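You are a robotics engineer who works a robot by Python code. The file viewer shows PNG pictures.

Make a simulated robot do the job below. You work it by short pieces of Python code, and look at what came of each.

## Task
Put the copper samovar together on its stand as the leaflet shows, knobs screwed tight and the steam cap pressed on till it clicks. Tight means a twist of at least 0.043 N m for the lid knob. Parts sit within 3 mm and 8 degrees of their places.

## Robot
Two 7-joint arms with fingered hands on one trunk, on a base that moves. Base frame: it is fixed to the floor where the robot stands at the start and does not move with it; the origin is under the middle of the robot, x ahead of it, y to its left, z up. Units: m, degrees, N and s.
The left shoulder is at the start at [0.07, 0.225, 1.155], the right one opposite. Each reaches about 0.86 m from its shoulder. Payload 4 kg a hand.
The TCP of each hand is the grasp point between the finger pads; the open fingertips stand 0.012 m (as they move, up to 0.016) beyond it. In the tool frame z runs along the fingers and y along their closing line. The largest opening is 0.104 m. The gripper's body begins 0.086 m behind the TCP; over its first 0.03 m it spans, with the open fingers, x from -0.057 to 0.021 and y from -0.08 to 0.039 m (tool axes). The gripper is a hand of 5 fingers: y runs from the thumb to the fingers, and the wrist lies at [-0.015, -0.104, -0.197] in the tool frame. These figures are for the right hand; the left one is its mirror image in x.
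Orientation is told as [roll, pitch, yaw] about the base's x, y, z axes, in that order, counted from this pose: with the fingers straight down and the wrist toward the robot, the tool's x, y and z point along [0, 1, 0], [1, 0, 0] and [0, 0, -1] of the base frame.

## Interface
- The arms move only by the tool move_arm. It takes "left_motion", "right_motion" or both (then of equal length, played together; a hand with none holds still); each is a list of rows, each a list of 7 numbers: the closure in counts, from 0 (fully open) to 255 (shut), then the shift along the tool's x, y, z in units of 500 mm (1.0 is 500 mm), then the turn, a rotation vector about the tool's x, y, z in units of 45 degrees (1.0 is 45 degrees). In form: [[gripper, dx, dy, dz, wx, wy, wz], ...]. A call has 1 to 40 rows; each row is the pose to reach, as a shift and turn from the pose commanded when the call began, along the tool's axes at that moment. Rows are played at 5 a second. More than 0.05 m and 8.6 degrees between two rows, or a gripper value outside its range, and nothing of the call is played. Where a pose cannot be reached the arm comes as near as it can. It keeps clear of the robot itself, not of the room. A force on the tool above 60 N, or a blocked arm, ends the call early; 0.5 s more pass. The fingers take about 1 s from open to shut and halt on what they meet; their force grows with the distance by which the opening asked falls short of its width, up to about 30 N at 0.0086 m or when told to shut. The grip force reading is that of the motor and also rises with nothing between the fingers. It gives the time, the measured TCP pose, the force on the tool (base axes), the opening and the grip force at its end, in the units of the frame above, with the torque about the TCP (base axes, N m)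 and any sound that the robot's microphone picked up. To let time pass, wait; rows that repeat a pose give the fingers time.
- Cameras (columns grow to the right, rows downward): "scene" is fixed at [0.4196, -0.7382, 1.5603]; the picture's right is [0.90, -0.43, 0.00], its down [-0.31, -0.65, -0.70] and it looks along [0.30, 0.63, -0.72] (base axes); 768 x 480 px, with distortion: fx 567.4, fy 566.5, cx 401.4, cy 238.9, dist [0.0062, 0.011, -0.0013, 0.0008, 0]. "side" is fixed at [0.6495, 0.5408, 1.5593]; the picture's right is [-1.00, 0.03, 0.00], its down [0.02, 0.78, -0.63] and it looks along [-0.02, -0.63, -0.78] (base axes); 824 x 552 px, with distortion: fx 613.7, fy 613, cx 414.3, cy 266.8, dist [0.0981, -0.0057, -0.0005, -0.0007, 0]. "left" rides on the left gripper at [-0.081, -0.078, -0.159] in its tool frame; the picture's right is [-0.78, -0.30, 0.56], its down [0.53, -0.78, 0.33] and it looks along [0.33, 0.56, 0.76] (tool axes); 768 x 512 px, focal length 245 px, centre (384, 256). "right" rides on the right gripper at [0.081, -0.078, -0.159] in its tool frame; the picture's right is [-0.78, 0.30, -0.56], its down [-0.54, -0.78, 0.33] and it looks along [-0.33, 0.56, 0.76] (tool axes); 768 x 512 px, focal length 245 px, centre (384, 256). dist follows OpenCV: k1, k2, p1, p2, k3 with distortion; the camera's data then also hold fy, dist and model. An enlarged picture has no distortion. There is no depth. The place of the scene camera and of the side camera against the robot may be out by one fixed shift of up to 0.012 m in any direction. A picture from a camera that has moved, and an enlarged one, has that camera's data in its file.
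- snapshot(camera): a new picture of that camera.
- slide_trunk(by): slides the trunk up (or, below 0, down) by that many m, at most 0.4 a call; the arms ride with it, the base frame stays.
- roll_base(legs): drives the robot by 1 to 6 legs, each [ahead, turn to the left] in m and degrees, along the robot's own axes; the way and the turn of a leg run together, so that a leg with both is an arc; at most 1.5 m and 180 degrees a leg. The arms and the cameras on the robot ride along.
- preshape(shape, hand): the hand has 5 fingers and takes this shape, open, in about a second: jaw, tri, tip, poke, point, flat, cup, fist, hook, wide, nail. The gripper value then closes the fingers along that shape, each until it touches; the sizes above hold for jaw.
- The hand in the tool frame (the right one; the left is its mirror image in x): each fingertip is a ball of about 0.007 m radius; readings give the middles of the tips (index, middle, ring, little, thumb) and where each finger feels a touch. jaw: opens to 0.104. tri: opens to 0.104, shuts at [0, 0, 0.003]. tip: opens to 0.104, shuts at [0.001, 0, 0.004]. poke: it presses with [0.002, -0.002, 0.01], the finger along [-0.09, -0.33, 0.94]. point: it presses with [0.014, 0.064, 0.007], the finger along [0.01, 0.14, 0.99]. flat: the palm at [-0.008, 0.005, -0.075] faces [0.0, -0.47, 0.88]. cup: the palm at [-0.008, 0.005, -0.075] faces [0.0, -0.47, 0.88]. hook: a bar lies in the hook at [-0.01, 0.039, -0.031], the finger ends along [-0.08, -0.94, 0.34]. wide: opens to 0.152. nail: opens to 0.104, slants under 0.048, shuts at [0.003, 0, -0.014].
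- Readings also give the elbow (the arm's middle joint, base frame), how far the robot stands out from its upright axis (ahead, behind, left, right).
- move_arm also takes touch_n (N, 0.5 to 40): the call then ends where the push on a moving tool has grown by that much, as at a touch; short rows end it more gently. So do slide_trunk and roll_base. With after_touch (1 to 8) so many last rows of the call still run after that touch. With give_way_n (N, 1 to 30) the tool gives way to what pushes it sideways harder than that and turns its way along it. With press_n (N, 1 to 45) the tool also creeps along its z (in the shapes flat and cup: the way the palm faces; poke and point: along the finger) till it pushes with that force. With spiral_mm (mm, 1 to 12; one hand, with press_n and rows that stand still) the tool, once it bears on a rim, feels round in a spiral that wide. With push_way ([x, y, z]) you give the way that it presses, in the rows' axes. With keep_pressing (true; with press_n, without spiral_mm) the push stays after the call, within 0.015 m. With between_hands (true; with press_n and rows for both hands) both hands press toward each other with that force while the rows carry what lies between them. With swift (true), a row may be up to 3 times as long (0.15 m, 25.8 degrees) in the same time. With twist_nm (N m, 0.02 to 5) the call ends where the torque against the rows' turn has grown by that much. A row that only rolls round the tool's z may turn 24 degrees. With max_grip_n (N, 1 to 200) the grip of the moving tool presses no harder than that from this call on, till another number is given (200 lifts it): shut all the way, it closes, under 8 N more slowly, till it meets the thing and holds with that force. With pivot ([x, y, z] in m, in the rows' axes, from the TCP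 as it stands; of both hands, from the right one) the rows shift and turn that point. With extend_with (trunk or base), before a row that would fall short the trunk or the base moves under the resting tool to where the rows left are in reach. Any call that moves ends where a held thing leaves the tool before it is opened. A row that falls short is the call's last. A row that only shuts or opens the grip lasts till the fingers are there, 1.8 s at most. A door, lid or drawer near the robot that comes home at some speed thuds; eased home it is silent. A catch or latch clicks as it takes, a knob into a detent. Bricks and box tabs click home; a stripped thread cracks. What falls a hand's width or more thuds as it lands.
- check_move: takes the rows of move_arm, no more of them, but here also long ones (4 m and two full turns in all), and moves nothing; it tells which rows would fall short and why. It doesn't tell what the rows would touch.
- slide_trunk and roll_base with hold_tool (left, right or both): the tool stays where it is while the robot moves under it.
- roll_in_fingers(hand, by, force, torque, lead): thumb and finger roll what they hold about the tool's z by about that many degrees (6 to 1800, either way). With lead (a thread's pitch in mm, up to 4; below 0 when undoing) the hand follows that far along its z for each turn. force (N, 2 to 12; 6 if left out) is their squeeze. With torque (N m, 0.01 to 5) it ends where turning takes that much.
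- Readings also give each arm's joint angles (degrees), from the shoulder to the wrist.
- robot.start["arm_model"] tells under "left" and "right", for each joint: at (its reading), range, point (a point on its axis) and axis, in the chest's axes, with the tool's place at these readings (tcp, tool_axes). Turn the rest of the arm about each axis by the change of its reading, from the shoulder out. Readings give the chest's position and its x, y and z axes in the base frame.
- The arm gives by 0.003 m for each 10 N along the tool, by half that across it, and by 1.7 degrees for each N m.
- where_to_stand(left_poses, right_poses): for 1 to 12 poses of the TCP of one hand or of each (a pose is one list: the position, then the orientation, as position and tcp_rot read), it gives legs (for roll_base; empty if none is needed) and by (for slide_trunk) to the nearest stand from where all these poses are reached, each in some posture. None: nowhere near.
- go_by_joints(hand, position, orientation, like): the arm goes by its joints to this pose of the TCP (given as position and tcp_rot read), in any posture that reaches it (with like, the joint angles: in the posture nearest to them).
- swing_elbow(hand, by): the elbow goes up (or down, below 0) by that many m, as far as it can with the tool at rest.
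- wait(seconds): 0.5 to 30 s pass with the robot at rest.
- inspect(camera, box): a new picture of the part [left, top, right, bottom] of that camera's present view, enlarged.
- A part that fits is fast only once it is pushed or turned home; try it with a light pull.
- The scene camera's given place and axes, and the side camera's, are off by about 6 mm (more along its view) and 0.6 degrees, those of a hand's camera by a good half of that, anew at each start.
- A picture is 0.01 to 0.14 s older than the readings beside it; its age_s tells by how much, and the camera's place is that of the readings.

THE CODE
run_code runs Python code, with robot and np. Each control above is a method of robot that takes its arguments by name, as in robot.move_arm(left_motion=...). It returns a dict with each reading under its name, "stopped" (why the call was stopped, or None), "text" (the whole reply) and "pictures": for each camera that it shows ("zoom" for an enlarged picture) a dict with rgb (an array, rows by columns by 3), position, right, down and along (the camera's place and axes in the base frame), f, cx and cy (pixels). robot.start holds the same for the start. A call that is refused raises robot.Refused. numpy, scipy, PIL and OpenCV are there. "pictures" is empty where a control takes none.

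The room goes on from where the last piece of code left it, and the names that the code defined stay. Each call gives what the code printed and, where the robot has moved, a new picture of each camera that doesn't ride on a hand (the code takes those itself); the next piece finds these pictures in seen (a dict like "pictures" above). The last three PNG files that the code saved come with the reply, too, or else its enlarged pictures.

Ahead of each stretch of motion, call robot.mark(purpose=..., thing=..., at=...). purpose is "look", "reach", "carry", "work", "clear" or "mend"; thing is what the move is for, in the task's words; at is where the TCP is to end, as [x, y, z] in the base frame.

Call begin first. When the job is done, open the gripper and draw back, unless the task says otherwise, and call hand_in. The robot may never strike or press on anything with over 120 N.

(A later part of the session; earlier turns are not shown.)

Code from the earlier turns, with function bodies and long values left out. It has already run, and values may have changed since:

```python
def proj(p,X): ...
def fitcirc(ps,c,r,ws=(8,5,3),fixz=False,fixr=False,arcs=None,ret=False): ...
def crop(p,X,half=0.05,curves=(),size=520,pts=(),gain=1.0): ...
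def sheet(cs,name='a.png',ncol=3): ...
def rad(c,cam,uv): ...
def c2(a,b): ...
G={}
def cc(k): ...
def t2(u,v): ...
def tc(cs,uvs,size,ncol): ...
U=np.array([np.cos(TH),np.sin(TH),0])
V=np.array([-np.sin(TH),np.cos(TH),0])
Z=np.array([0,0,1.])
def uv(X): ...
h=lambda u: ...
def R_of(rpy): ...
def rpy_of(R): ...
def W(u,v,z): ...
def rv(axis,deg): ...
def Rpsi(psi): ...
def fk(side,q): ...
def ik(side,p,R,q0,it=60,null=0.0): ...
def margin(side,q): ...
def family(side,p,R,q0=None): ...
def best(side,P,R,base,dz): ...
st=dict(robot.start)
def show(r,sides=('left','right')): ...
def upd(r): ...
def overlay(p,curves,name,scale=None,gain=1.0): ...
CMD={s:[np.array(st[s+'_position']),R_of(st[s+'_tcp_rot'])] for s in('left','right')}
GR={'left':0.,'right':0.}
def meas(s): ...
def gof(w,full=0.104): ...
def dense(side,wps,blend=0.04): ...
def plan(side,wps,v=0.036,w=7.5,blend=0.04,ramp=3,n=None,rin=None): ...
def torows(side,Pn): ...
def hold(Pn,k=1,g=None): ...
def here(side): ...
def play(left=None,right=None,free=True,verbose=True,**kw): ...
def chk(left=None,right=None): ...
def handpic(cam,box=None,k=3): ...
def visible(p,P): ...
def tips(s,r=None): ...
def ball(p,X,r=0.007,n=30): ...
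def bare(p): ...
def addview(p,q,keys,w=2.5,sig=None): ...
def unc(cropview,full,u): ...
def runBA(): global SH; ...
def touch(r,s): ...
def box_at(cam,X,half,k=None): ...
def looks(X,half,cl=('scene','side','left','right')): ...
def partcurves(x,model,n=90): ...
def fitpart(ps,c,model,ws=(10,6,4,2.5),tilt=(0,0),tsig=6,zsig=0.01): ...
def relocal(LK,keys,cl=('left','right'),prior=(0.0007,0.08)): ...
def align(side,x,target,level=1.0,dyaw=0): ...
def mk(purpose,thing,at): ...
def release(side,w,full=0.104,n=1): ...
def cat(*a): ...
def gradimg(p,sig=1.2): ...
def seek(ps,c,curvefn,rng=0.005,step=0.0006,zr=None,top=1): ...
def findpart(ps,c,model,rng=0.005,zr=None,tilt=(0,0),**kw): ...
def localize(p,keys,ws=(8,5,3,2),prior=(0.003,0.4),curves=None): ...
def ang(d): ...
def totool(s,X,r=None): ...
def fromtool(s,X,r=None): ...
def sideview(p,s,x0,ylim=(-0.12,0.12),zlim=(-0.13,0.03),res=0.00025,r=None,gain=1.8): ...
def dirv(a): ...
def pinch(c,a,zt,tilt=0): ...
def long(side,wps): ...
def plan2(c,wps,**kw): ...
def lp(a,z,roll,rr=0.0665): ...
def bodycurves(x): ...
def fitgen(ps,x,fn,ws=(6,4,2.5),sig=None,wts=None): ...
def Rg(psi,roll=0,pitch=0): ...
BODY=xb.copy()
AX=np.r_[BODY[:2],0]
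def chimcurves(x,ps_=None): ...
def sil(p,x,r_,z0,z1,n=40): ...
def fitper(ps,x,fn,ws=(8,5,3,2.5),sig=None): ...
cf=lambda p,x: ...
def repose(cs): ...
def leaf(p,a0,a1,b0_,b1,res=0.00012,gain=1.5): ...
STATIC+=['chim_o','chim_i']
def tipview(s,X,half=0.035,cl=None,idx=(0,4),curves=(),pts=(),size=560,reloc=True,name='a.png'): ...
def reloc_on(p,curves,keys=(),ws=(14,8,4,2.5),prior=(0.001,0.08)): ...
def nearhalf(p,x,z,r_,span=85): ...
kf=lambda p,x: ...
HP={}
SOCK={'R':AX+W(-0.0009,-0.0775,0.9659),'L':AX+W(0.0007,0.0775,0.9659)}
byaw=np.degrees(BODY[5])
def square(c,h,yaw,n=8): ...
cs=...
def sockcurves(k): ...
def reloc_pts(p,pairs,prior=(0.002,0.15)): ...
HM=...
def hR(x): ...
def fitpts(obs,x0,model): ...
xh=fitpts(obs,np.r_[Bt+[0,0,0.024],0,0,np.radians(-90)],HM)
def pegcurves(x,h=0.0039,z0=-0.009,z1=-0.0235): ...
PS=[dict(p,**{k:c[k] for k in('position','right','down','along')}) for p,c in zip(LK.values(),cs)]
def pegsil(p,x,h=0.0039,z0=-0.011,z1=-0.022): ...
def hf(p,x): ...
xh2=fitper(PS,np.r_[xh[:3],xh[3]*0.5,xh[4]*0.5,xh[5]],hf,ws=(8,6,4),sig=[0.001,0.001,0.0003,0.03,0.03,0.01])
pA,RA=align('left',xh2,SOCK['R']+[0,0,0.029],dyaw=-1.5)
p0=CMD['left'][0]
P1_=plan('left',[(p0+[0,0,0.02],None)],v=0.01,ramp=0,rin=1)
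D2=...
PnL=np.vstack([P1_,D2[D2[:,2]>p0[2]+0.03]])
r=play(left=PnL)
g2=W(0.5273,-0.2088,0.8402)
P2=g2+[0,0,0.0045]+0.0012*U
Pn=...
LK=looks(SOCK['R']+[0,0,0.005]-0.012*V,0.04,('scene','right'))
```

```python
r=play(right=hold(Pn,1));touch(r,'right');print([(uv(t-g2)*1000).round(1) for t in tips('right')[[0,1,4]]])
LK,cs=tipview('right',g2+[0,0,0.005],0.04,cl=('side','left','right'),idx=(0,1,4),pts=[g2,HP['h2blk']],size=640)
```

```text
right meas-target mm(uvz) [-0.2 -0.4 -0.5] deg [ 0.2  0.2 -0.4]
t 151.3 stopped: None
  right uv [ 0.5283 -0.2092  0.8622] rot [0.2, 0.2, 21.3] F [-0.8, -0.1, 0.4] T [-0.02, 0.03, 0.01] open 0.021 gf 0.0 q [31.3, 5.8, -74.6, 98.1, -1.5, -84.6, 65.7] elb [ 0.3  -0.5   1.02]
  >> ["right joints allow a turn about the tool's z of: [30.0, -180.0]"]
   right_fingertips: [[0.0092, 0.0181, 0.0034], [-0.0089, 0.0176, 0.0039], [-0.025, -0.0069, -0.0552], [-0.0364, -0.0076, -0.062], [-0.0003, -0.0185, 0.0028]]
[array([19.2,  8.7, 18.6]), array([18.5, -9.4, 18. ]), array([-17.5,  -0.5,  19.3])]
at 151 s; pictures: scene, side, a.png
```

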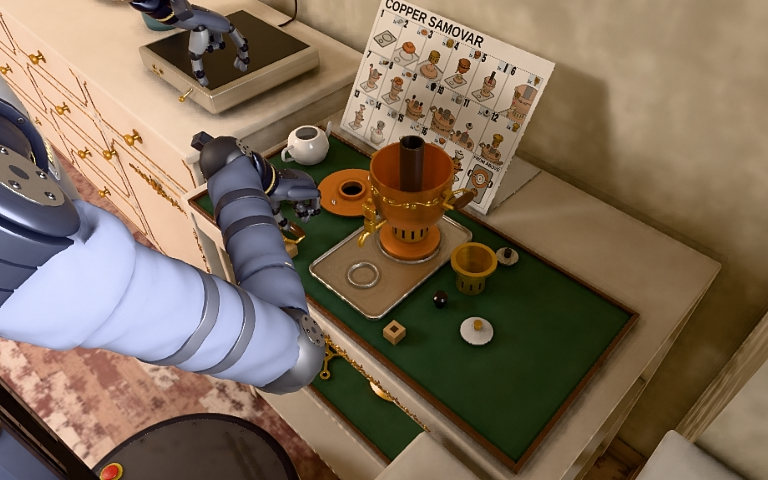

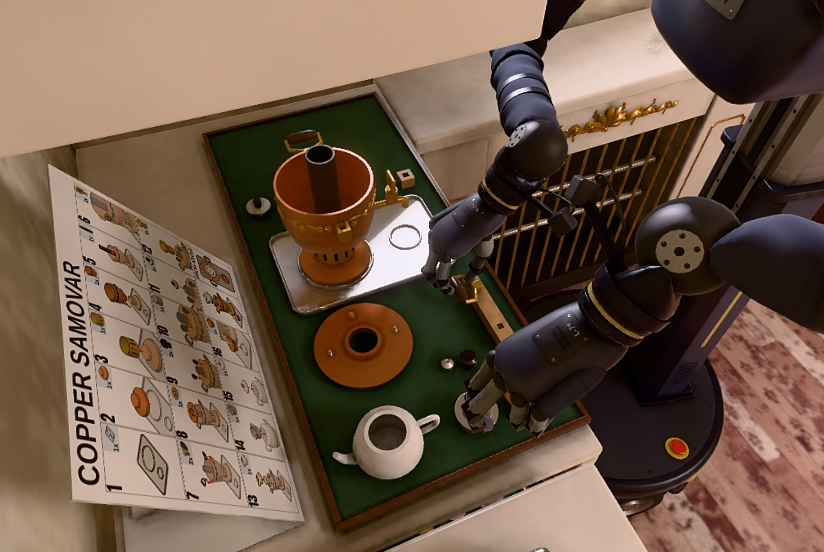

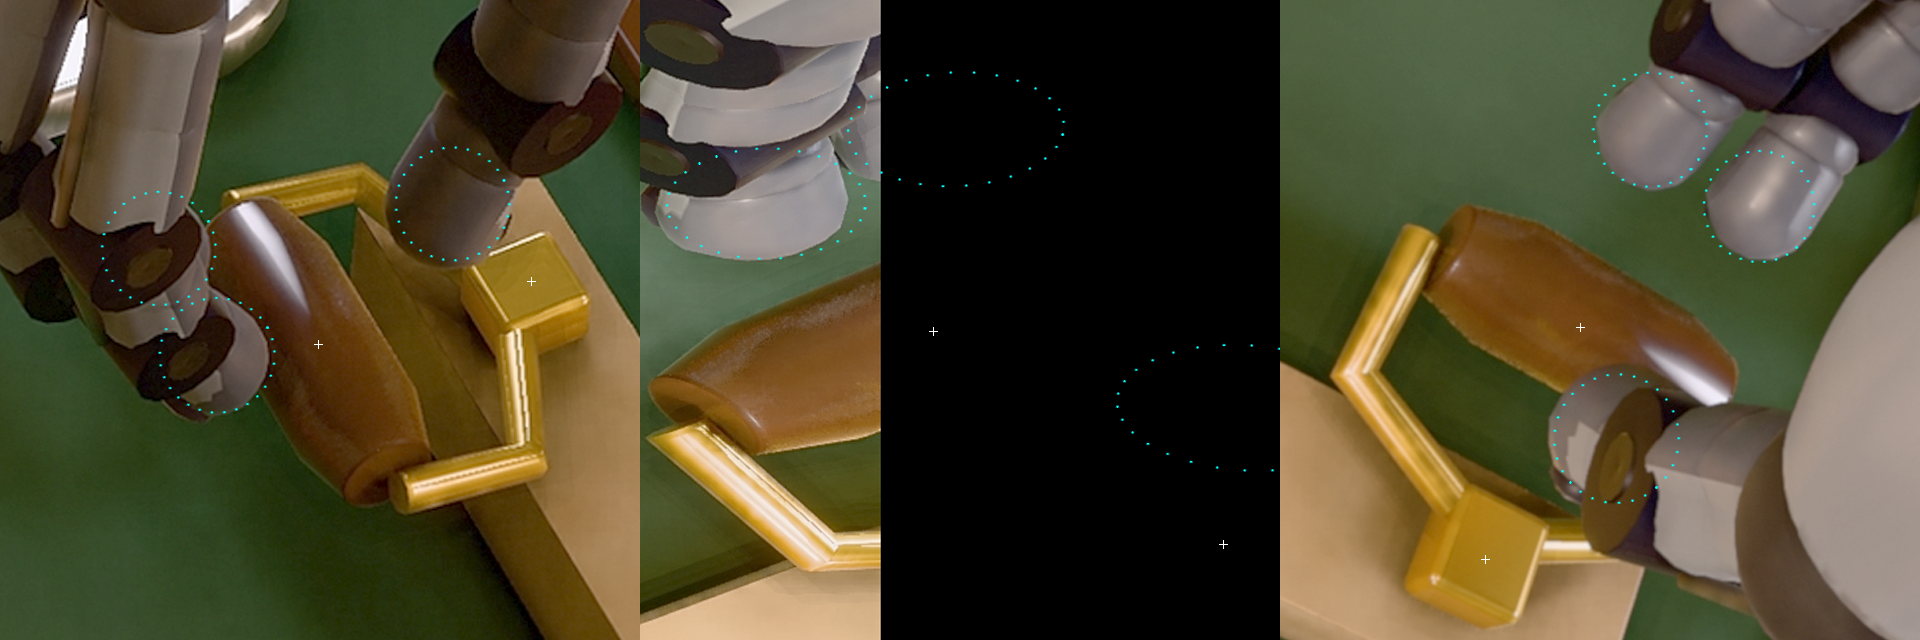

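```python
p0=CMD['right'][0]
Pn=plan('right',[(p0+0.0004*U-[0,0,0.0183],None,gof(0.020))],v=0.005,ramp=1,rin=0)
Pn[:,6]=GR['right']
r=play(right=Pn,touch_n=3,free=False);touch(r,'right')
if not r['stopped']:
    r=play(right=hold(here('right'),3,255)[1:],max_grip_n=16,free=False);touch(r,'right')
    print([(uv(t-g2)*1000).round(1) for t in tips('right')[[0,1,4]]])
    B2=W(0.4971,-0.2089,0.8375)
    p0,Rc=CMD['right'];Q=rv(Z,90+byaw);Bt=SOCK['L']+[0,0,0.008];Pt=Bt+Q@(p0-B2);Rt=Q@Rc
    P1_=plan('right',[(p0+[0,0,0.026],None)],v=0.01,ramp=0,rin=2)
    D2=plan('right',[(p0+[0,0,0.026],None),(W(0.535,-0.215,1.05),rv(Z,35)@Rc),(Pt+[0,0,0.08],Rt),(Pt+[0,0,0.025],None)],blend=[0.002,0.06,0.025],v=0.034,ramp=4,rin=0)
    Pn=np.vstack([P1_,D2[D2[:,2]>p0[2]+0.04]]);chk(right=Pn)
LK,cs=tipview('right',g2,0.04,cl=('side','right'),idx=(0,1,4),pts=[g2,HP['h2blk']],size=600)
```

```text
right meas-target mm(uvz) [ 0.9 -0.4 -0.2] deg [ 0.23  0.13 -0.16]
t 152.8 stopped: None
  right uv [ 0.5298 -0.2093  0.844 ] rot [0.3, 0.2, 21.4] F [0.5, 0.0, 1.0] T [-0.01, 0.03, 0.02] open 0.0206 gf 0.0 q [30.2, 5.8, -75.1, 95.6, -2.6, -81.8, 66.3] elb [ 0.29 -0.5   1.02]
  >> ["right joints allow a turn about the tool's z of: [30.0, -170.0]"]
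   right_fingertips: [[0.0092, 0.0181, 0.0034], [-0.0089, 0.0176, 0.0039], [-0.025, -0.0069, -0.0552], [-0.0364, -0.0076, -0.062], [0.0002, -0.018, 0.0035]]
   right_touch: [-, -, -, -, [0.0032, -0.023, 0.005]]
right meas-target mm(uvz) [ 0.8 -0.4 -0.5] deg [ 0.23  0.13 -0.26]
t 154.4 stopped: None
  right uv [ 0.5296 -0.2094  0.8437] rot [0.3, 0.2, 21.3] F [-1.6, -0.3, 0.4] T [-0.03, 0.06, -0.03] open 0.0114 gf 16.3 q [30.2, 5.8, -75.1, 95.6, -2.6, -81.8, 66.3] elb [ 0.29 -0.5   1.02]
  >> ["right joints allow a turn about the tool's z of: [30.0, -170.0]"]
   right_mean force: [-0.42, -0.21, 0.8]
   right_fingertips: [[0.0085, 0.0121, 0.0042], [-0.0084, 0.0125, 0.0031], [-0.0251, -0.0057, -0.0635], [-0.0356, -0.0067, -0.0684], [-0.0003, -0.0133, 0.0023]]
   right_touch: [[0.0072, 0.0085, 0.0051], [-0.0092, 0.008, 0.0036], -, -, [0.0006, -0.0094, 0.0038]]
[array([14.5,  7.9, -0.7]), array([14.8, -9. ,  0.3]), array([-11. ,  -0.8,   1.2])]
check 20 rows: every row is in reach
right fingertips at the last pose, as now bent (base frame): [[0.706, 0.025, 1.002], [0.721, 0.031, 1.001], [0.743, 0.02, 1.068], [0.753, 0.023, 1.074], [0.722, 0.004, 1.003]]
at 154 s; pictures: scene, side, a.png
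```

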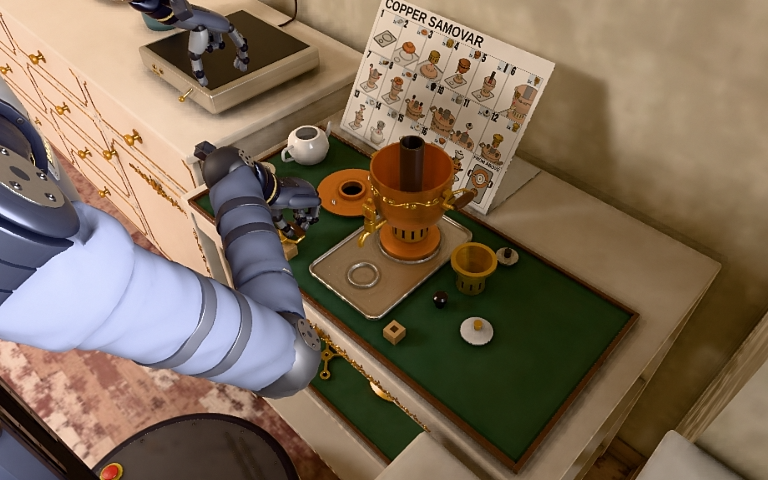

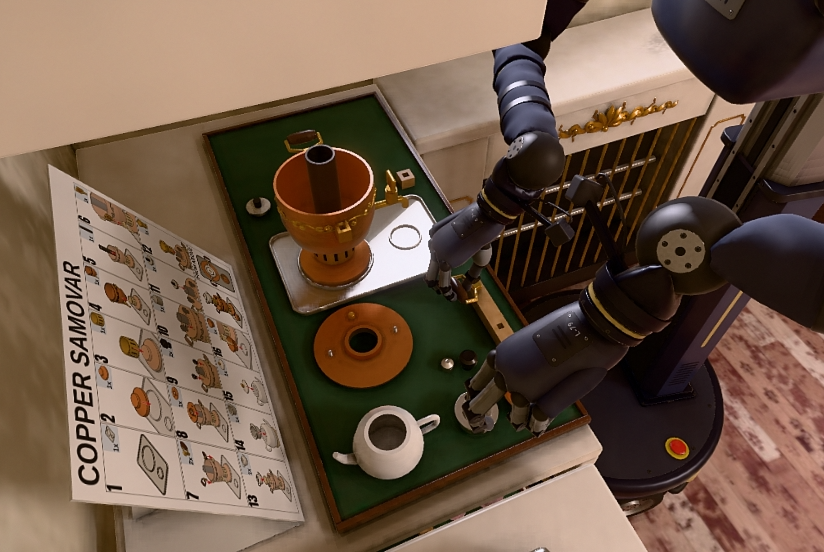

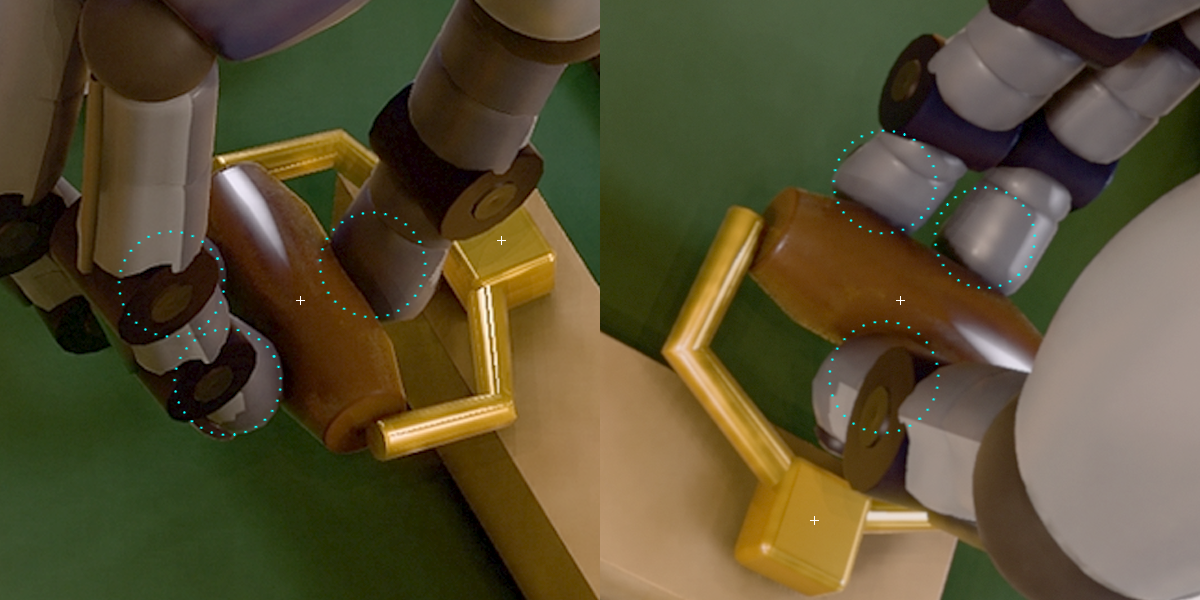

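```python
mk('carry','handle',Pt)
r=play(right=Pn);touch(r,'right')
ctr=SOCK['L']+[0,0,0.015]+0.012*V
LK=looks(ctr,0.045)
cs=[crop(p,ctr,0.04,size=700,gain=1.5) for p in LK.values()]
sheet([crop(p,ctr,0.04,[np.vstack(sockcurves('L'))],size=700,gain=1.5,pts=[Bt+[0,0,0.025]]) for p in LK.values()],'a.png',2)
```

```text
right meas-target mm(uvz) [ 1.7  0.4 -0.2] deg [-0.23 -0.07 -0.1 ]
t 158.9 stopped: None
  right uv [ 0.6735 -0.2487  1.0054] rot [0.0, 0.3, 110.8] F [-0.1, 0.3, -1.1] T [0.01, 0.0, -0.01] open 0.0107 gf 15.9 q [63.1, 1.5, -56.0, 57.8, 79.8, -79.1, -56.6] elb [ 0.42 -0.51  1.16]
  >> ["right joints allow a turn about the tool's z of: [140.0, -30.0]"]
   right_fingertips: [[0.0085, 0.0121, 0.0042], [-0.0084, 0.0125, 0.0031], [-0.0245, -0.0053, -0.0642], [-0.0356, -0.0059, -0.0702], [-0.0003, -0.0133, 0.0023]]
   right_touch: [[0.0084, 0.0076, 0.0057], [-0.0082, 0.0081, 0.0036], -, -, [-0.0005, -0.0096, 0.0036]]
at 159 s; pictures: scene, side, a.png
```

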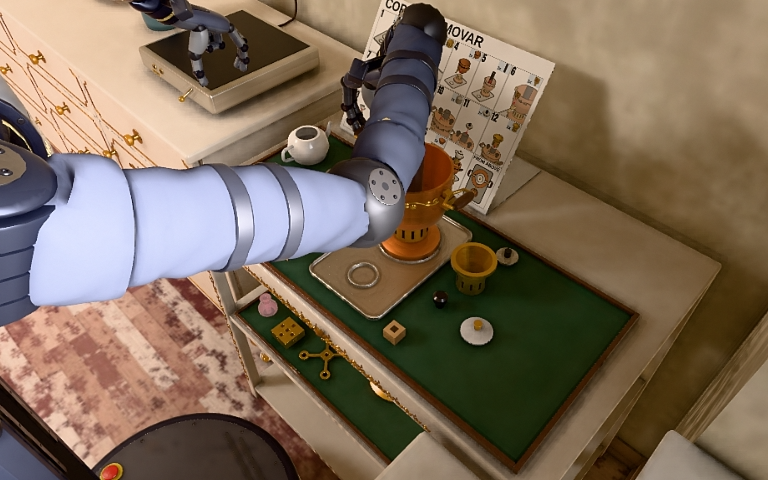

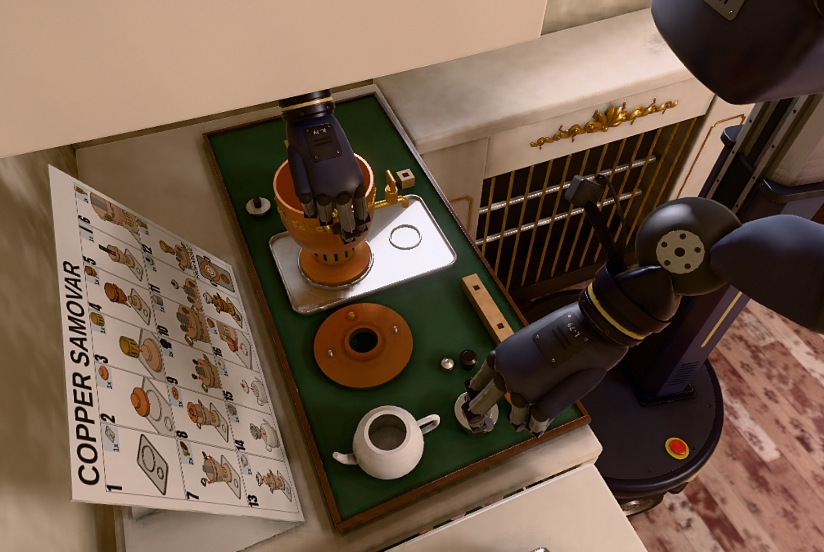

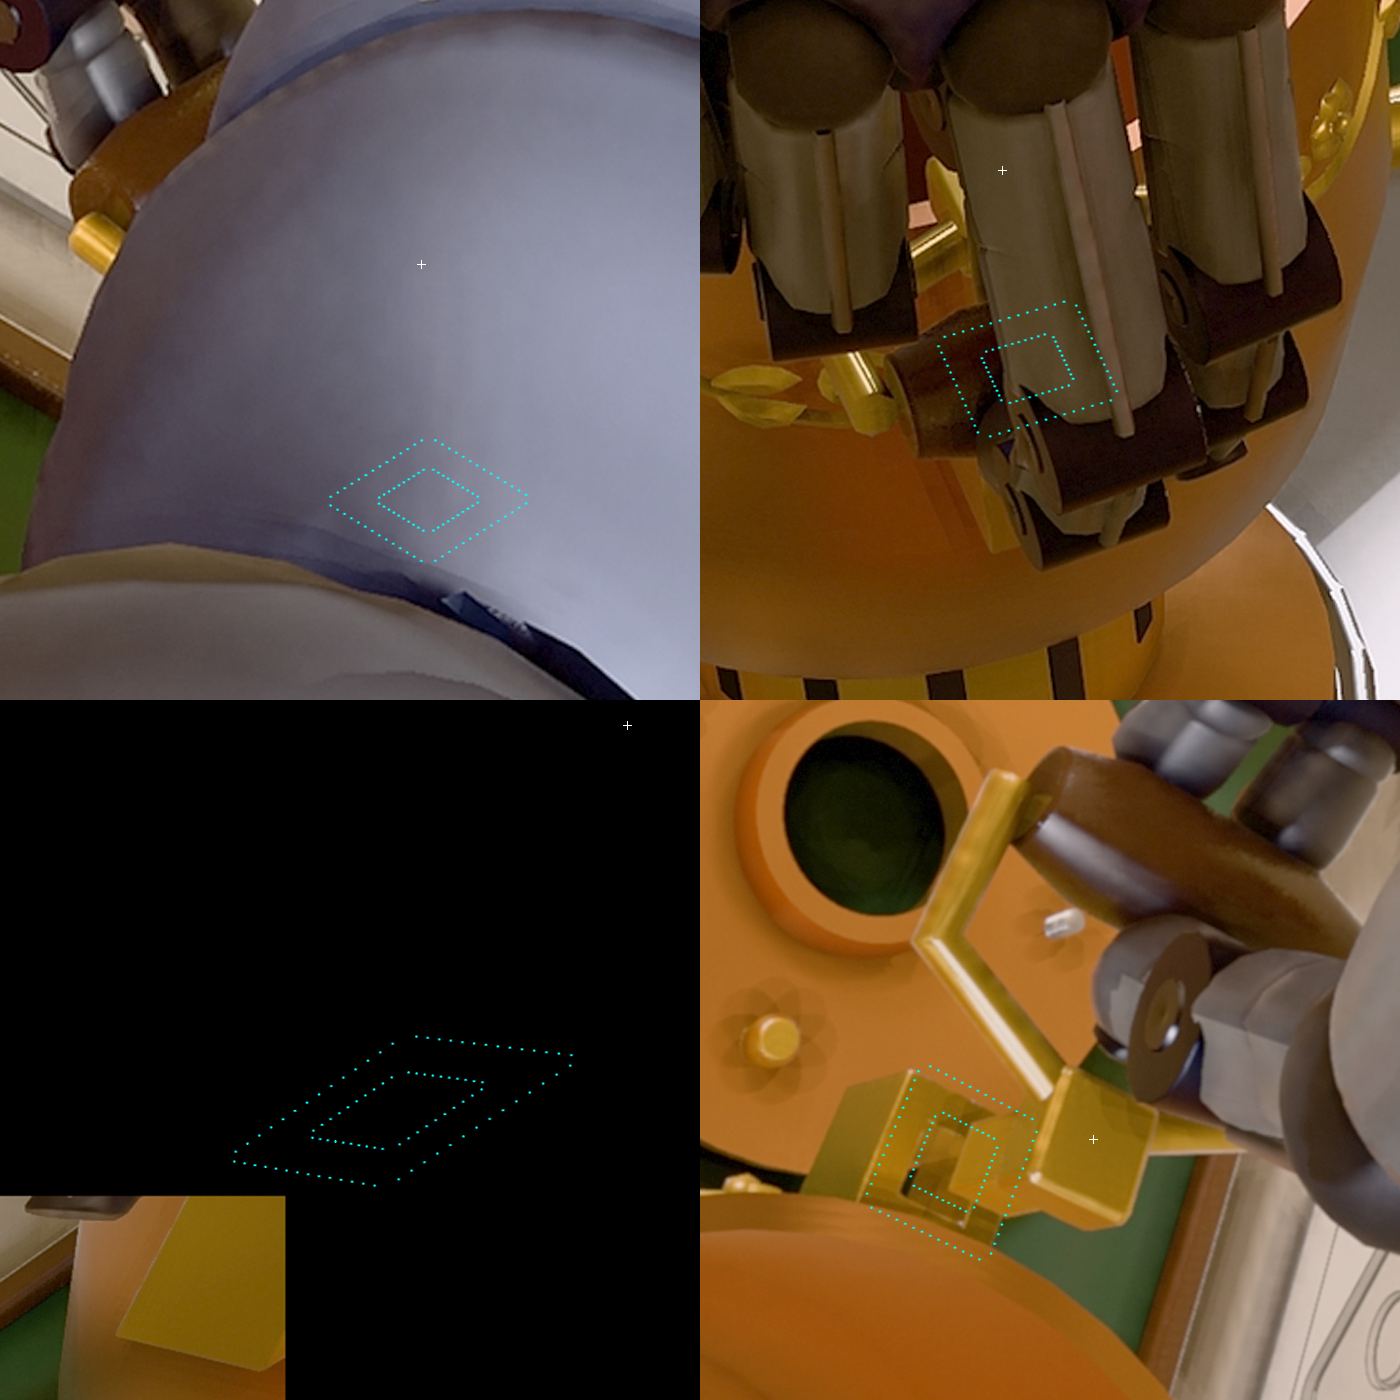

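```python
pr_=reloc_pts(cs[3],[(SOCK['L']+rv(Z,byaw)@W(-0.0085,0.0085,0),(210,370))],prior=(0.002,0.1))
pr_=reloc_on(pr_,sockcurves('L'),keys=['body_o','body_i','lid_hole','lid_col'],ws=(8,5,3))
obs=[(pr_,'blk',(395,440)),(pr_,'e+',(308,79)),(pr_,'l+',(232,237)),(cs[0],'e+',(84,235)),(cs[1],'e-',(169,413))]
xh=fitpts(obs,np.r_[Bt+[0,0,0.025],0,0,np.radians(90)],HM)
print('peg off',(uv(xh[:3]+hR(xh)@[0,0,-0.024]-SOCK['L'])*1000).round(1))
PR_=dict(LK['right'],**{k:pr_[k] for k in('position','right','down','along')})
def tipsq(x,h,z): R=hR(x);return np.vstack([np.linspace([a*h,b*h,z],[c*h,d*h,z],8) for a,b,c,d in((1,1,-1,1),(-1,1,-1,-1),(-1,-1,1,-1),(1,-1,1,1))])@R.T+x[:3]
sheet([crop(PR_,SOCK['L']+[0,0,0.012],0.018,size=800,gain=1.3),crop(PR_,SOCK['L']+[0,0,0.012],0.018,[np.vstack(sockcurves('L')),np.vstack(pegcurves(xh,0.0038)),tipsq(xh,0.006,-0.0005),tipsq(xh,0.0038,-0.0225)],size=800,gain=1.3)])
```

```text
right reloc [-0.6 -0.   0.7] [  0.72 261.  ]
pts fit [ 0.6744 -0.278   0.9946] tilt u,v [ 7.33 -3.32] yaw 92.37 res [-1. -1. -2.  1.  1.  2. -8. -1. -2.  0.]
peg off [4.4 5.9 4.9]
at 159 s; pictures: a.png
```

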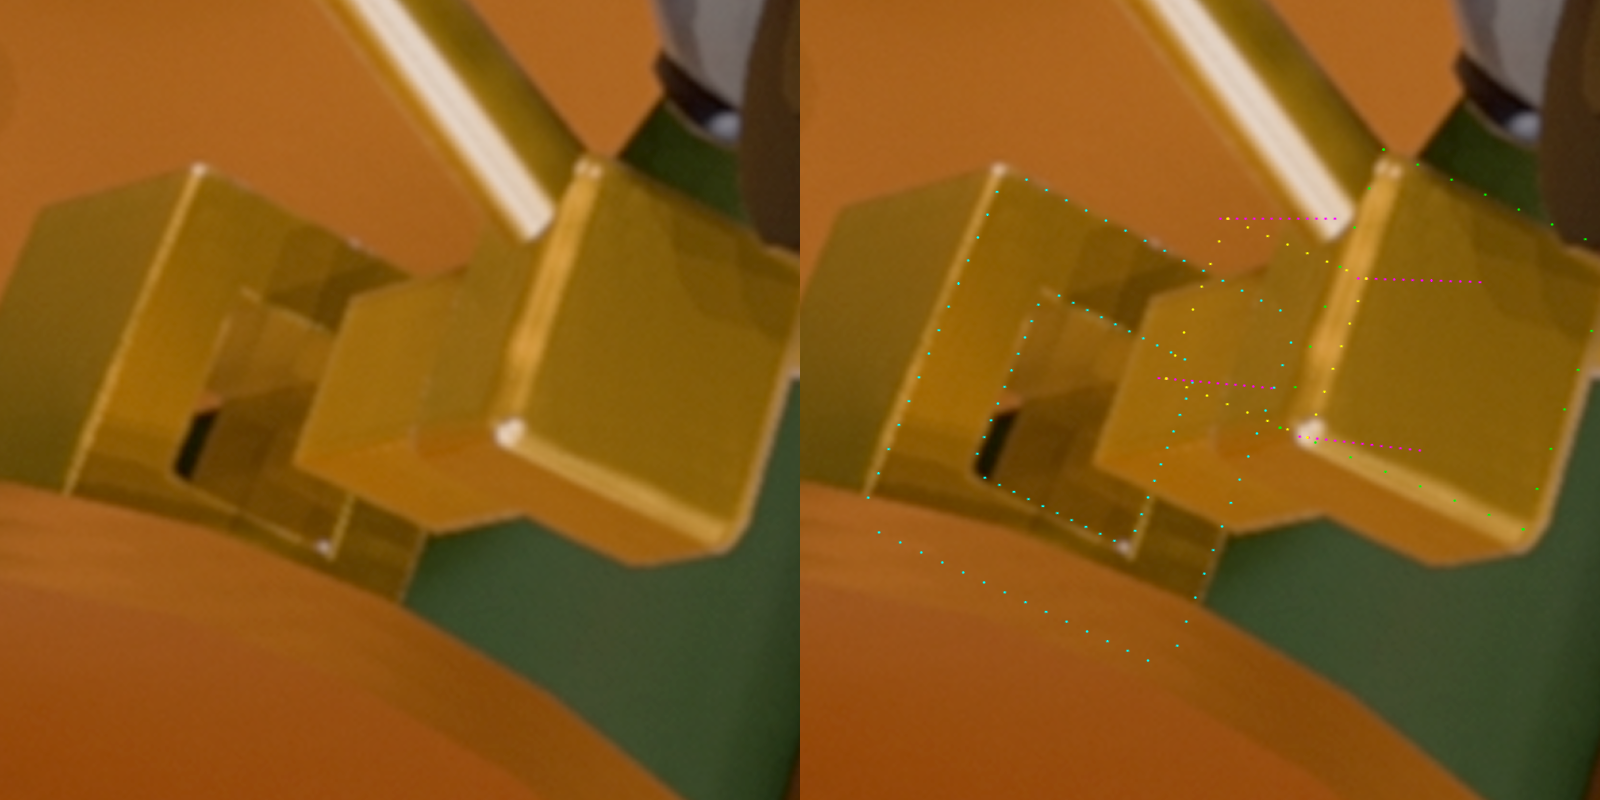

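```python
c3=crop(PR_,SOCK['L']+[0,0,0.012],0.018,size=800)
HM.update({'p1':[0.0038,0.0038,-0.0215],'p2':[-0.0038,0.0038,-0.0215],'p3':[-0.0038,-0.0038,-0.0215],'b1':[0.0054,0.0054,-0.0003],'b2':[-0.0054,0.0054,-0.0003],'b3':[-0.0054,-0.0054,-0.0003]})
obs2=obs[1:]+[(c3,'p1',(352,298)),(c3,'p2',(295,463)),(c3,'p3',(430,533)),(c3,'b1',(590,168)),(c3,'b2',(508,433)),(c3,'b3',(728,535))]
for zc in(-0.020,-0.0215,-0.023):
    for k in('p1','p2','p3'):HM[k][2]=zc
    xh=fitpts(obs2,np.r_[Bt+[0,0,0.025],0,0,np.radians(90)],HM);print('peg off',(uv(xh[:3]+hR(xh)@[0,0,-0.024]-SOCK['L'])*1000).round(1))
    if zc==-0.0215:xh2=xh
```

```text
pts fit [ 0.6717 -0.2804  1.0004] tilt u,v [-5.27  4.43] yaw 90.23 res [ -1.  -5.   3.  -4. -12. -15.   5.   8.   0.  -1.   1.   1.   4.   1.  -3.  10.   1.  -2. -13.   3.]
peg off [-1.5 -1.7 10.7]
pts fit [ 0.6721 -0.2802  0.9999] tilt u,v [-4.07  2.67] yaw 90.31 res [ -1.  -4.   2.  -3. -11. -12.   3.   4.   0.   1.  -0.   1.   4.  -1.  -1.  10.   1.  -2.  -9.   1.]
peg off [-0.4 -1.  10.1]
pts fit [ 0.6724 -0.28    0.9994] tilt u,v [-3.03  1.13] yaw 90.44 res [ -2.  -2.   1.  -1. -10.  -8.   1.   2.  -0.   2.  -1.   1.   4.  -2.   1.  11.   0.  -1.  -6.   0.]
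peg off [ 0.5 -0.4  9.6]
at 159 s; pictures: none, as the robot has not moved
```

```python
c1s=[crop(p,SOCK['R']+[0,0,0.014],0.022,size=560) for p in PS]
x1=np.r_[W(0.6698,-0.4359,0.9988),(np.radians(1.94)*U+np.radians(-0.37)*V)[:2],np.radians(-88.64)]
for zc in(-0.021,-0.023,-0.025):
    print(zc,[proj(c1s[3],x1[:3]+hR(x1)@[a*0.0038,b*0.0038,zc])[0].round(0) for a,b in((-1,1),(1,-1))],[proj(c1s[2],x1[:3]+hR(x1)@[a*0.0038,b*0.0038,zc])[0].round(0) for a,b in((1,-1),(-1,-1),(-1,1))])
for zc in(-0.024,-0.025):
    for k in('p1','p2','p3'):HM[k][2]=zc
    xh=fitpts(obs2,np.r_[Bt+[0,0,0.025],0,0,np.radians(90)],HM);print('peg off',(uv(xh[:3]+hR(xh)@[0,0,-0.024]-SOCK['L'])*1000).round(1))
    if zc==-0.024:xh2=xh
```

```text
-0.021 [array([248., 242.]), array([265., 344.])] [array([314., 223.]), array([352., 315.]), array([273., 358.])]
-0.023 [array([230., 261.]), array([247., 363.])] [array([325., 226.]), array([363., 317.]), array([285., 360.])]
-0.025 [array([212., 280.]), array([228., 381.])] [array([336., 228.]), array([375., 319.]), array([296., 362.])]
pts fit [ 0.6726 -0.2799  0.9991] tilt u,v [-2.41  0.22] yaw 90.53 res [ -3.  -1.   1.  -0. -10.  -6.  -0.   1.  -0.   3.  -1.   1.   4.  -3.   1.  11.   0.  -1.  -5.  -1.]
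peg off [ 1.1 -0.   9.2]
pts fit [ 0.6728 -0.2797  0.9987] tilt u,v [-1.84 -0.62] yaw 90.6 res [-3. -0.  1.  1. -9. -4. -1.  0. -1.  4. -2.  1.  4. -5.  2. 11.  0. -1. -3. -2.]
peg off [1.7 0.3 8.9]
at 159 s; pictures: none, as the robot has not moved
```

```python
xh2=(xh2+xh)/2
pA,RA=align('right',xh2,SOCK['L']+[0,0,0.029],dyaw=-1.0)
Pn=plan('right',[(pA,RA),(pA-[0,0,0.0205],None)],v=0.003,w=1.2,blend=0.001,ramp=2,rin=0)
r=play(right=Pn,touch_n=3,free=False)
ctr=SOCK['L']+[0,0,0.005]+0.01*V
LK=looks(ctr,0.045,('scene','side','right'))
sheet([crop(p,ctr,0.035,[np.vstack(sockcurves('L'))],size=620,gain=1.5,pts=[SOCK['L']+[0,0,0.008]]) for p in LK.values()])
```

```text
right meas-target mm(uvz) [ 0.2 -0.5  0.4] deg [-0.17  0.03 -0.16]
t 161.3 stopped: None
  right uv [ 0.6718 -0.2508  0.9826] rot [0.3, -1.8, 109.7] F [-0.3, 0.4, -0.2] T [-0.03, -0.02, -0.01] open 0.0108 gf 16.1 q [60.3, 2.1, -55.3, 57.0, 79.9, -76.7, -58.7] elb [ 0.41 -0.51  1.15]
  >> ["right joints allow a turn about the tool's z of: [140.0, -30.0]"]
at 161 s; pictures: scene, side, a.png
```

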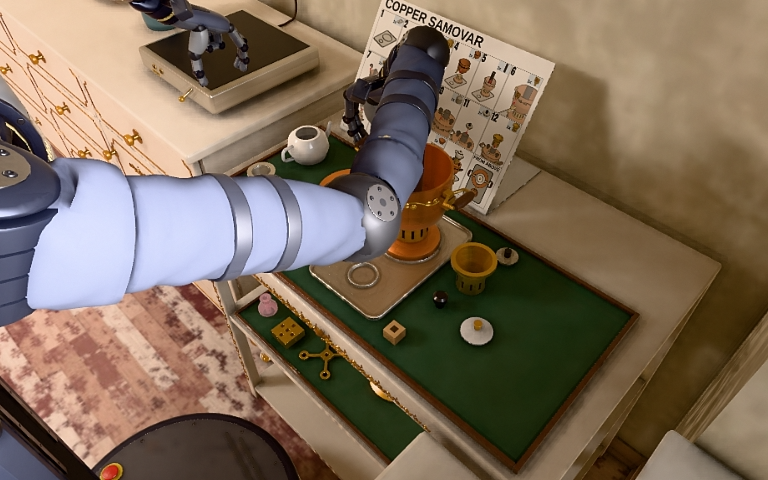

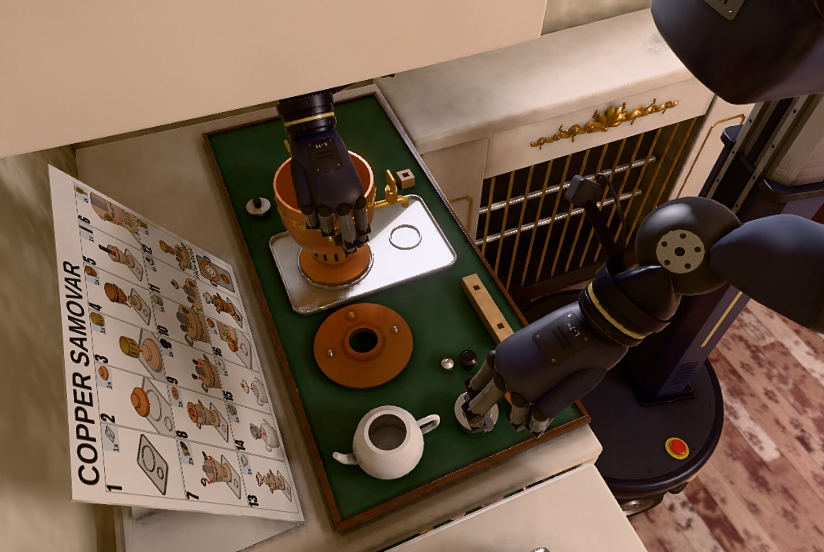

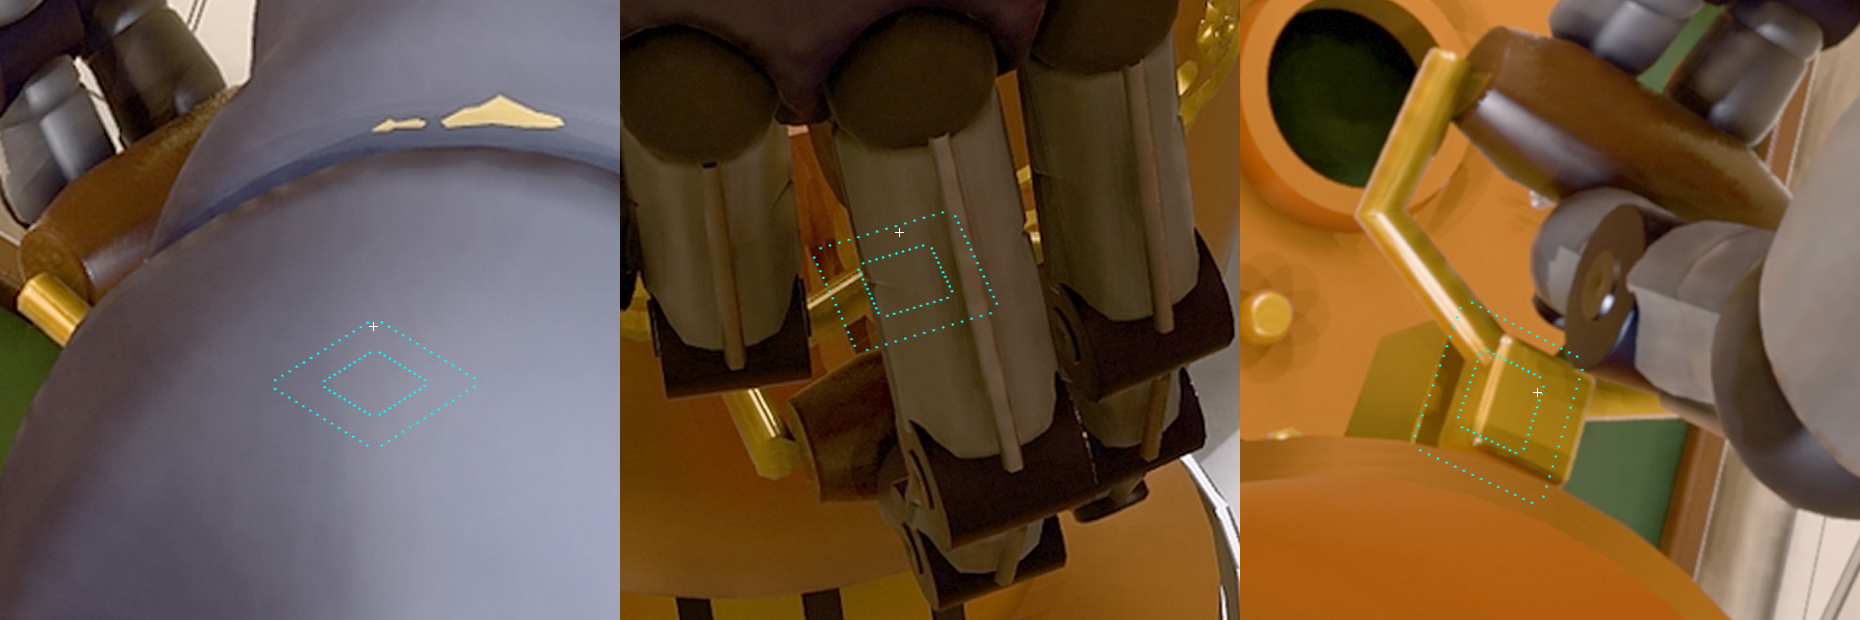

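```python
p0=CMD['right'][0];mk('clear','handle',W(0.47,-0.54,0.96))
Pn=release('right',0.020);Pn[:,:3]+=0.0005*V
r=play(right=Pn,verbose=False,free=False);touch(r,'right');p0=CMD['right'][0]
P1_=plan('right',[(p0+[0,0,0.02],None)],v=0.01,ramp=0,rin=1)
D2=plan('right',[(p0+[0,0,0.02],None),(p0+[0,0,0.10],None),(W(0.53,-0.42,1.08),Rg(45)),(W(0.47,-0.54,0.96),Rg(20),gof(0.06))],blend=[0.002,0.035,0.07],v=0.04,ramp=3,rin=0)
Pn=np.vstack([P1_,D2[D2[:,2]>p0[2]+0.03][:1],D2[np.argmax(D2[:,2]>p0[2]+0.03)+1:]])
chk(right=Pn);r=play(right=Pn)
b0=np.array(st['chest position']);hd=st['robot x, y, heading'][2]
for psi in(-110,-115,-120,-125):
    print(psi,[round(best('left',AX+[0,0,z],Rg(psi),(b0[0],b0[1],hd),0.147)[0]) for z in(1.0,1.07)])
LB=looks(AX+[0,0,0.96],0.135,('scene','side'));ps=list(LB.values())
xb=fitgen(ps,BODY,lambda x:bodycurves(x)[:3])
LL=looks(G['lid_o'][:3],0.085,('scene','side','left'));relocal(LL,STATIC)
sheet([crop(p,AX+[0,0,0.96],0.13,bodycurves(xb)[:3],size=700,gain=1.4,pts=[SOCK['L']+[0,0,0.008],SOCK['R']+[0,0,0.008]]) for p in ps],'a.png')
cl_=[crop(p,G['lid_o'][:3],0.075,[cc('lid_o'),cc('lid_col')],size=660,gain=1.4) for p in LL.values()];sheet(cl_,'b.png')
```

```text
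right_fingertips: [[0.008, 0.0167, 0.004], [-0.0092, 0.0154, 0.0041], [-0.0231, -0.0054, -0.0646], [-0.0365, -0.006, -0.0703], [-0.0004, -0.0179, 0.0028]]
   right_touch: [-, -, -, -, [0.0029, -0.0244, 0.0073]]
check 17 rows: every row is in reach
right fingertips at the last pose, as now bent (base frame): [[0.644, -0.311, 0.956], [0.654, -0.324, 0.956], [0.649, -0.35, 1.024], [0.656, -0.36, 1.03], [0.623, -0.34, 0.957]]
right meas-target mm(uvz) [-0.4 -1.7  0.6] deg [ 0.19  0.07 -0.2 ]
t 166.4 stopped: None
  right uv [ 0.4696 -0.5417  0.9606] rot [0.2, 0.0, 41.5] F [-0.2, 0.5, -0.6] T [0.01, 0.01, 0.0] open 0.0591 gf 0.0 q [17.7, 68.3, -38.5, 127.0, 49.5, -52.5, 21.1] elb [ 0.12 -0.76  1.18]
  >> ["right joints allow a turn about the tool's z of: [80.0, -210.0]"]
-110 [37, 38]
-115 [35, 36]
-120 [33, 35]
-125 [31, 32]
fit uvz [ 0.6706 -0.3585  0.9837] tilt u,v [-0.09  0.09] yaw [-0.37] inl 0.92 419
left reloc [-0.2 -0.9  0.1] [ 0.03  0.09 -0.  ] [  0.98 300.  ]
at 166 s; pictures: scene, side, a.png, b.png
```

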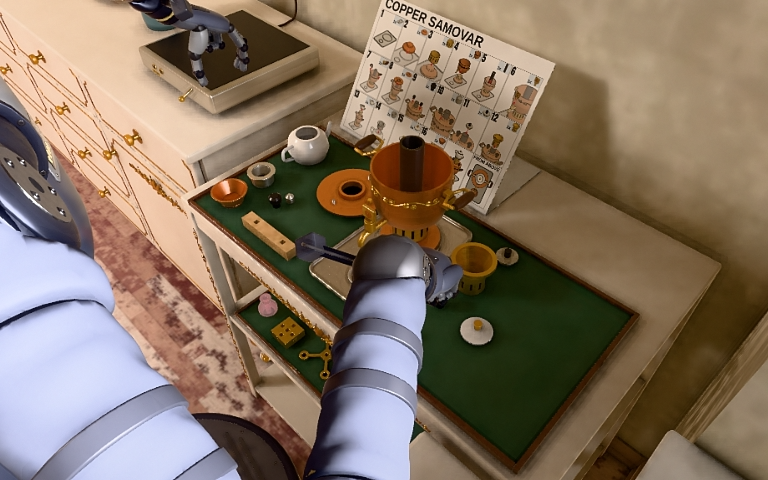

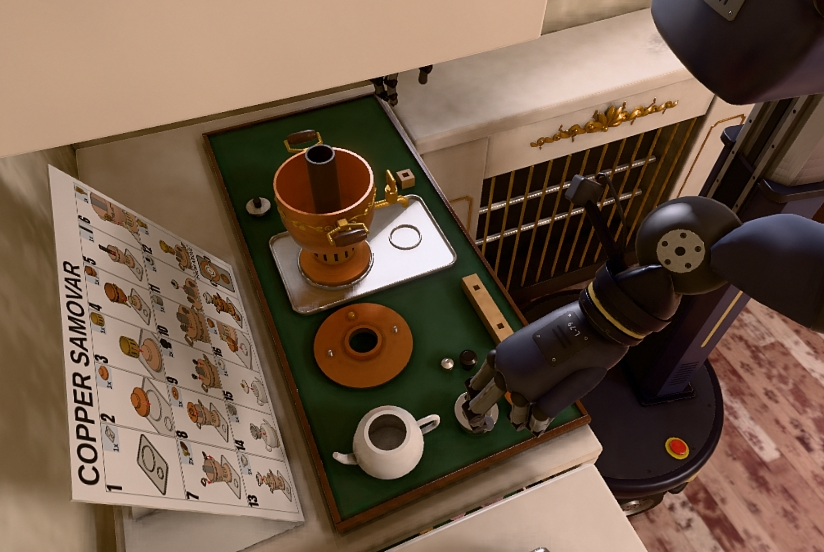

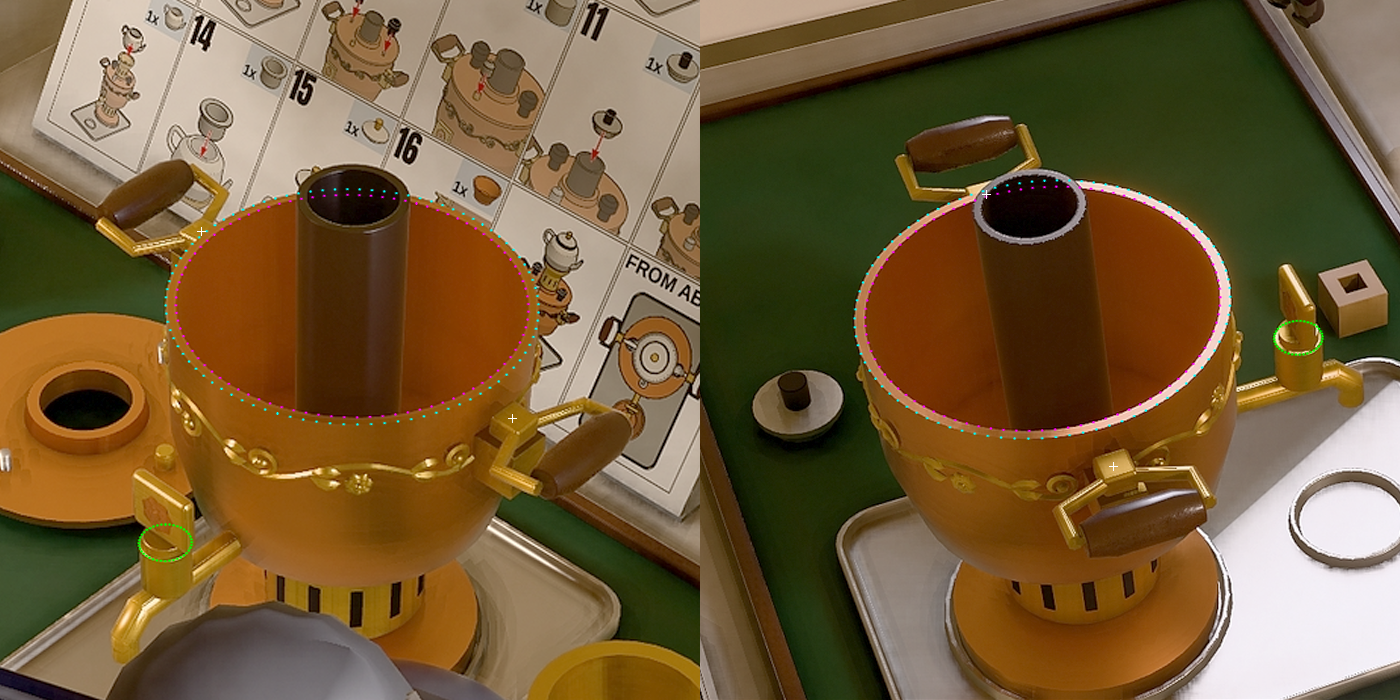

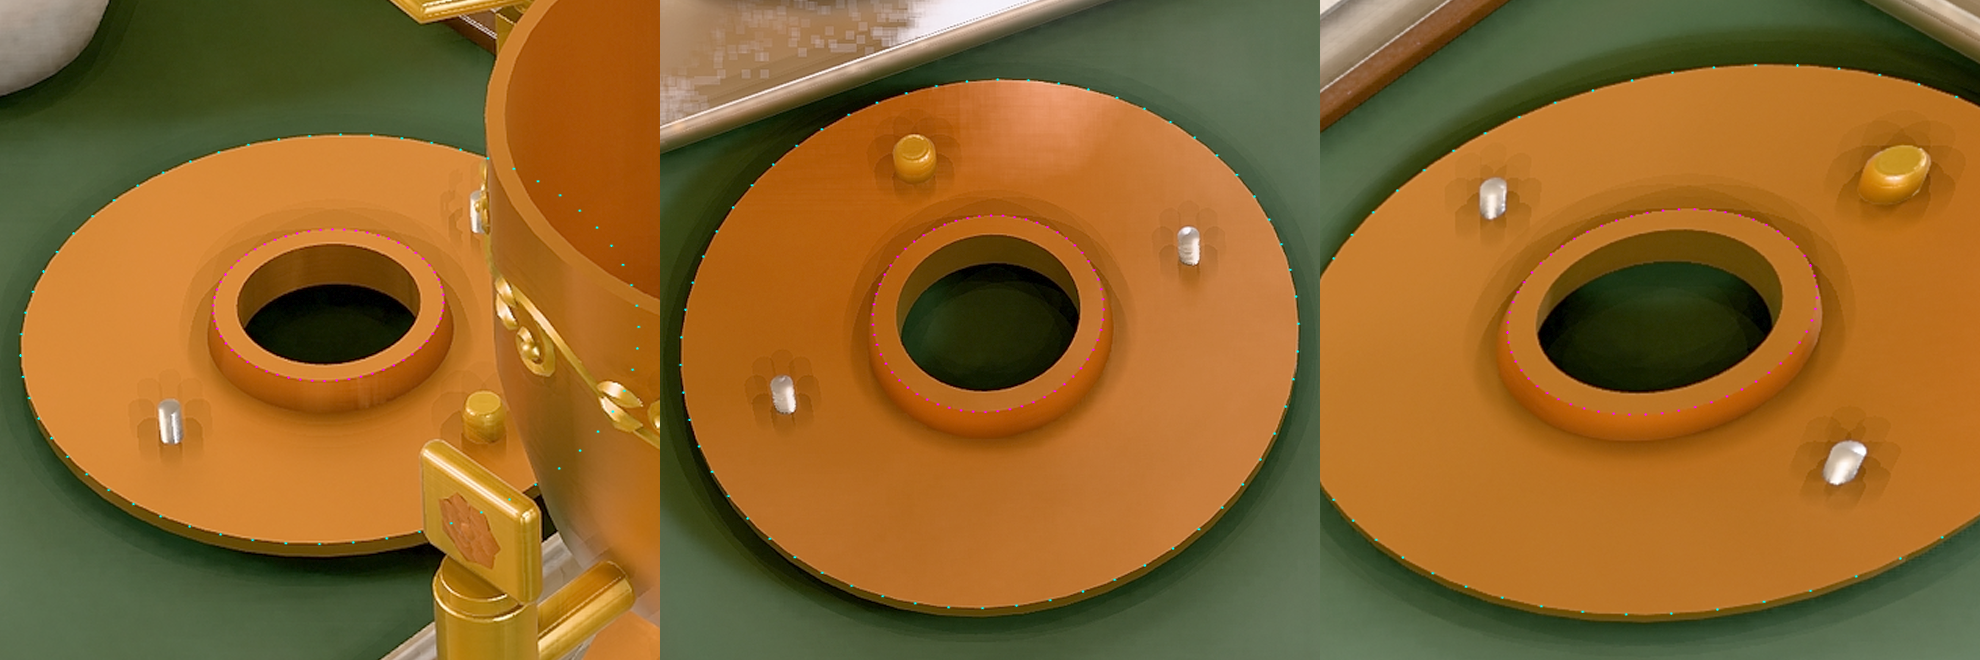

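```python
from PIL import Image
ims=[]
for c in ['scene','side','left','right']:
    r=robot.snapshot(camera=c)
    p=r['pictures'][c]
    ims.append(Image.fromarray(p['rgb']).resize((824,552)))
M=Image.new('RGB',(1648,1104))
for i,im in enumerate(ims): M.paste(im,((i%2)*824,(i//2)*552))
M.save('a.png')
```

```text
at 166 s; pictures: a.png
```

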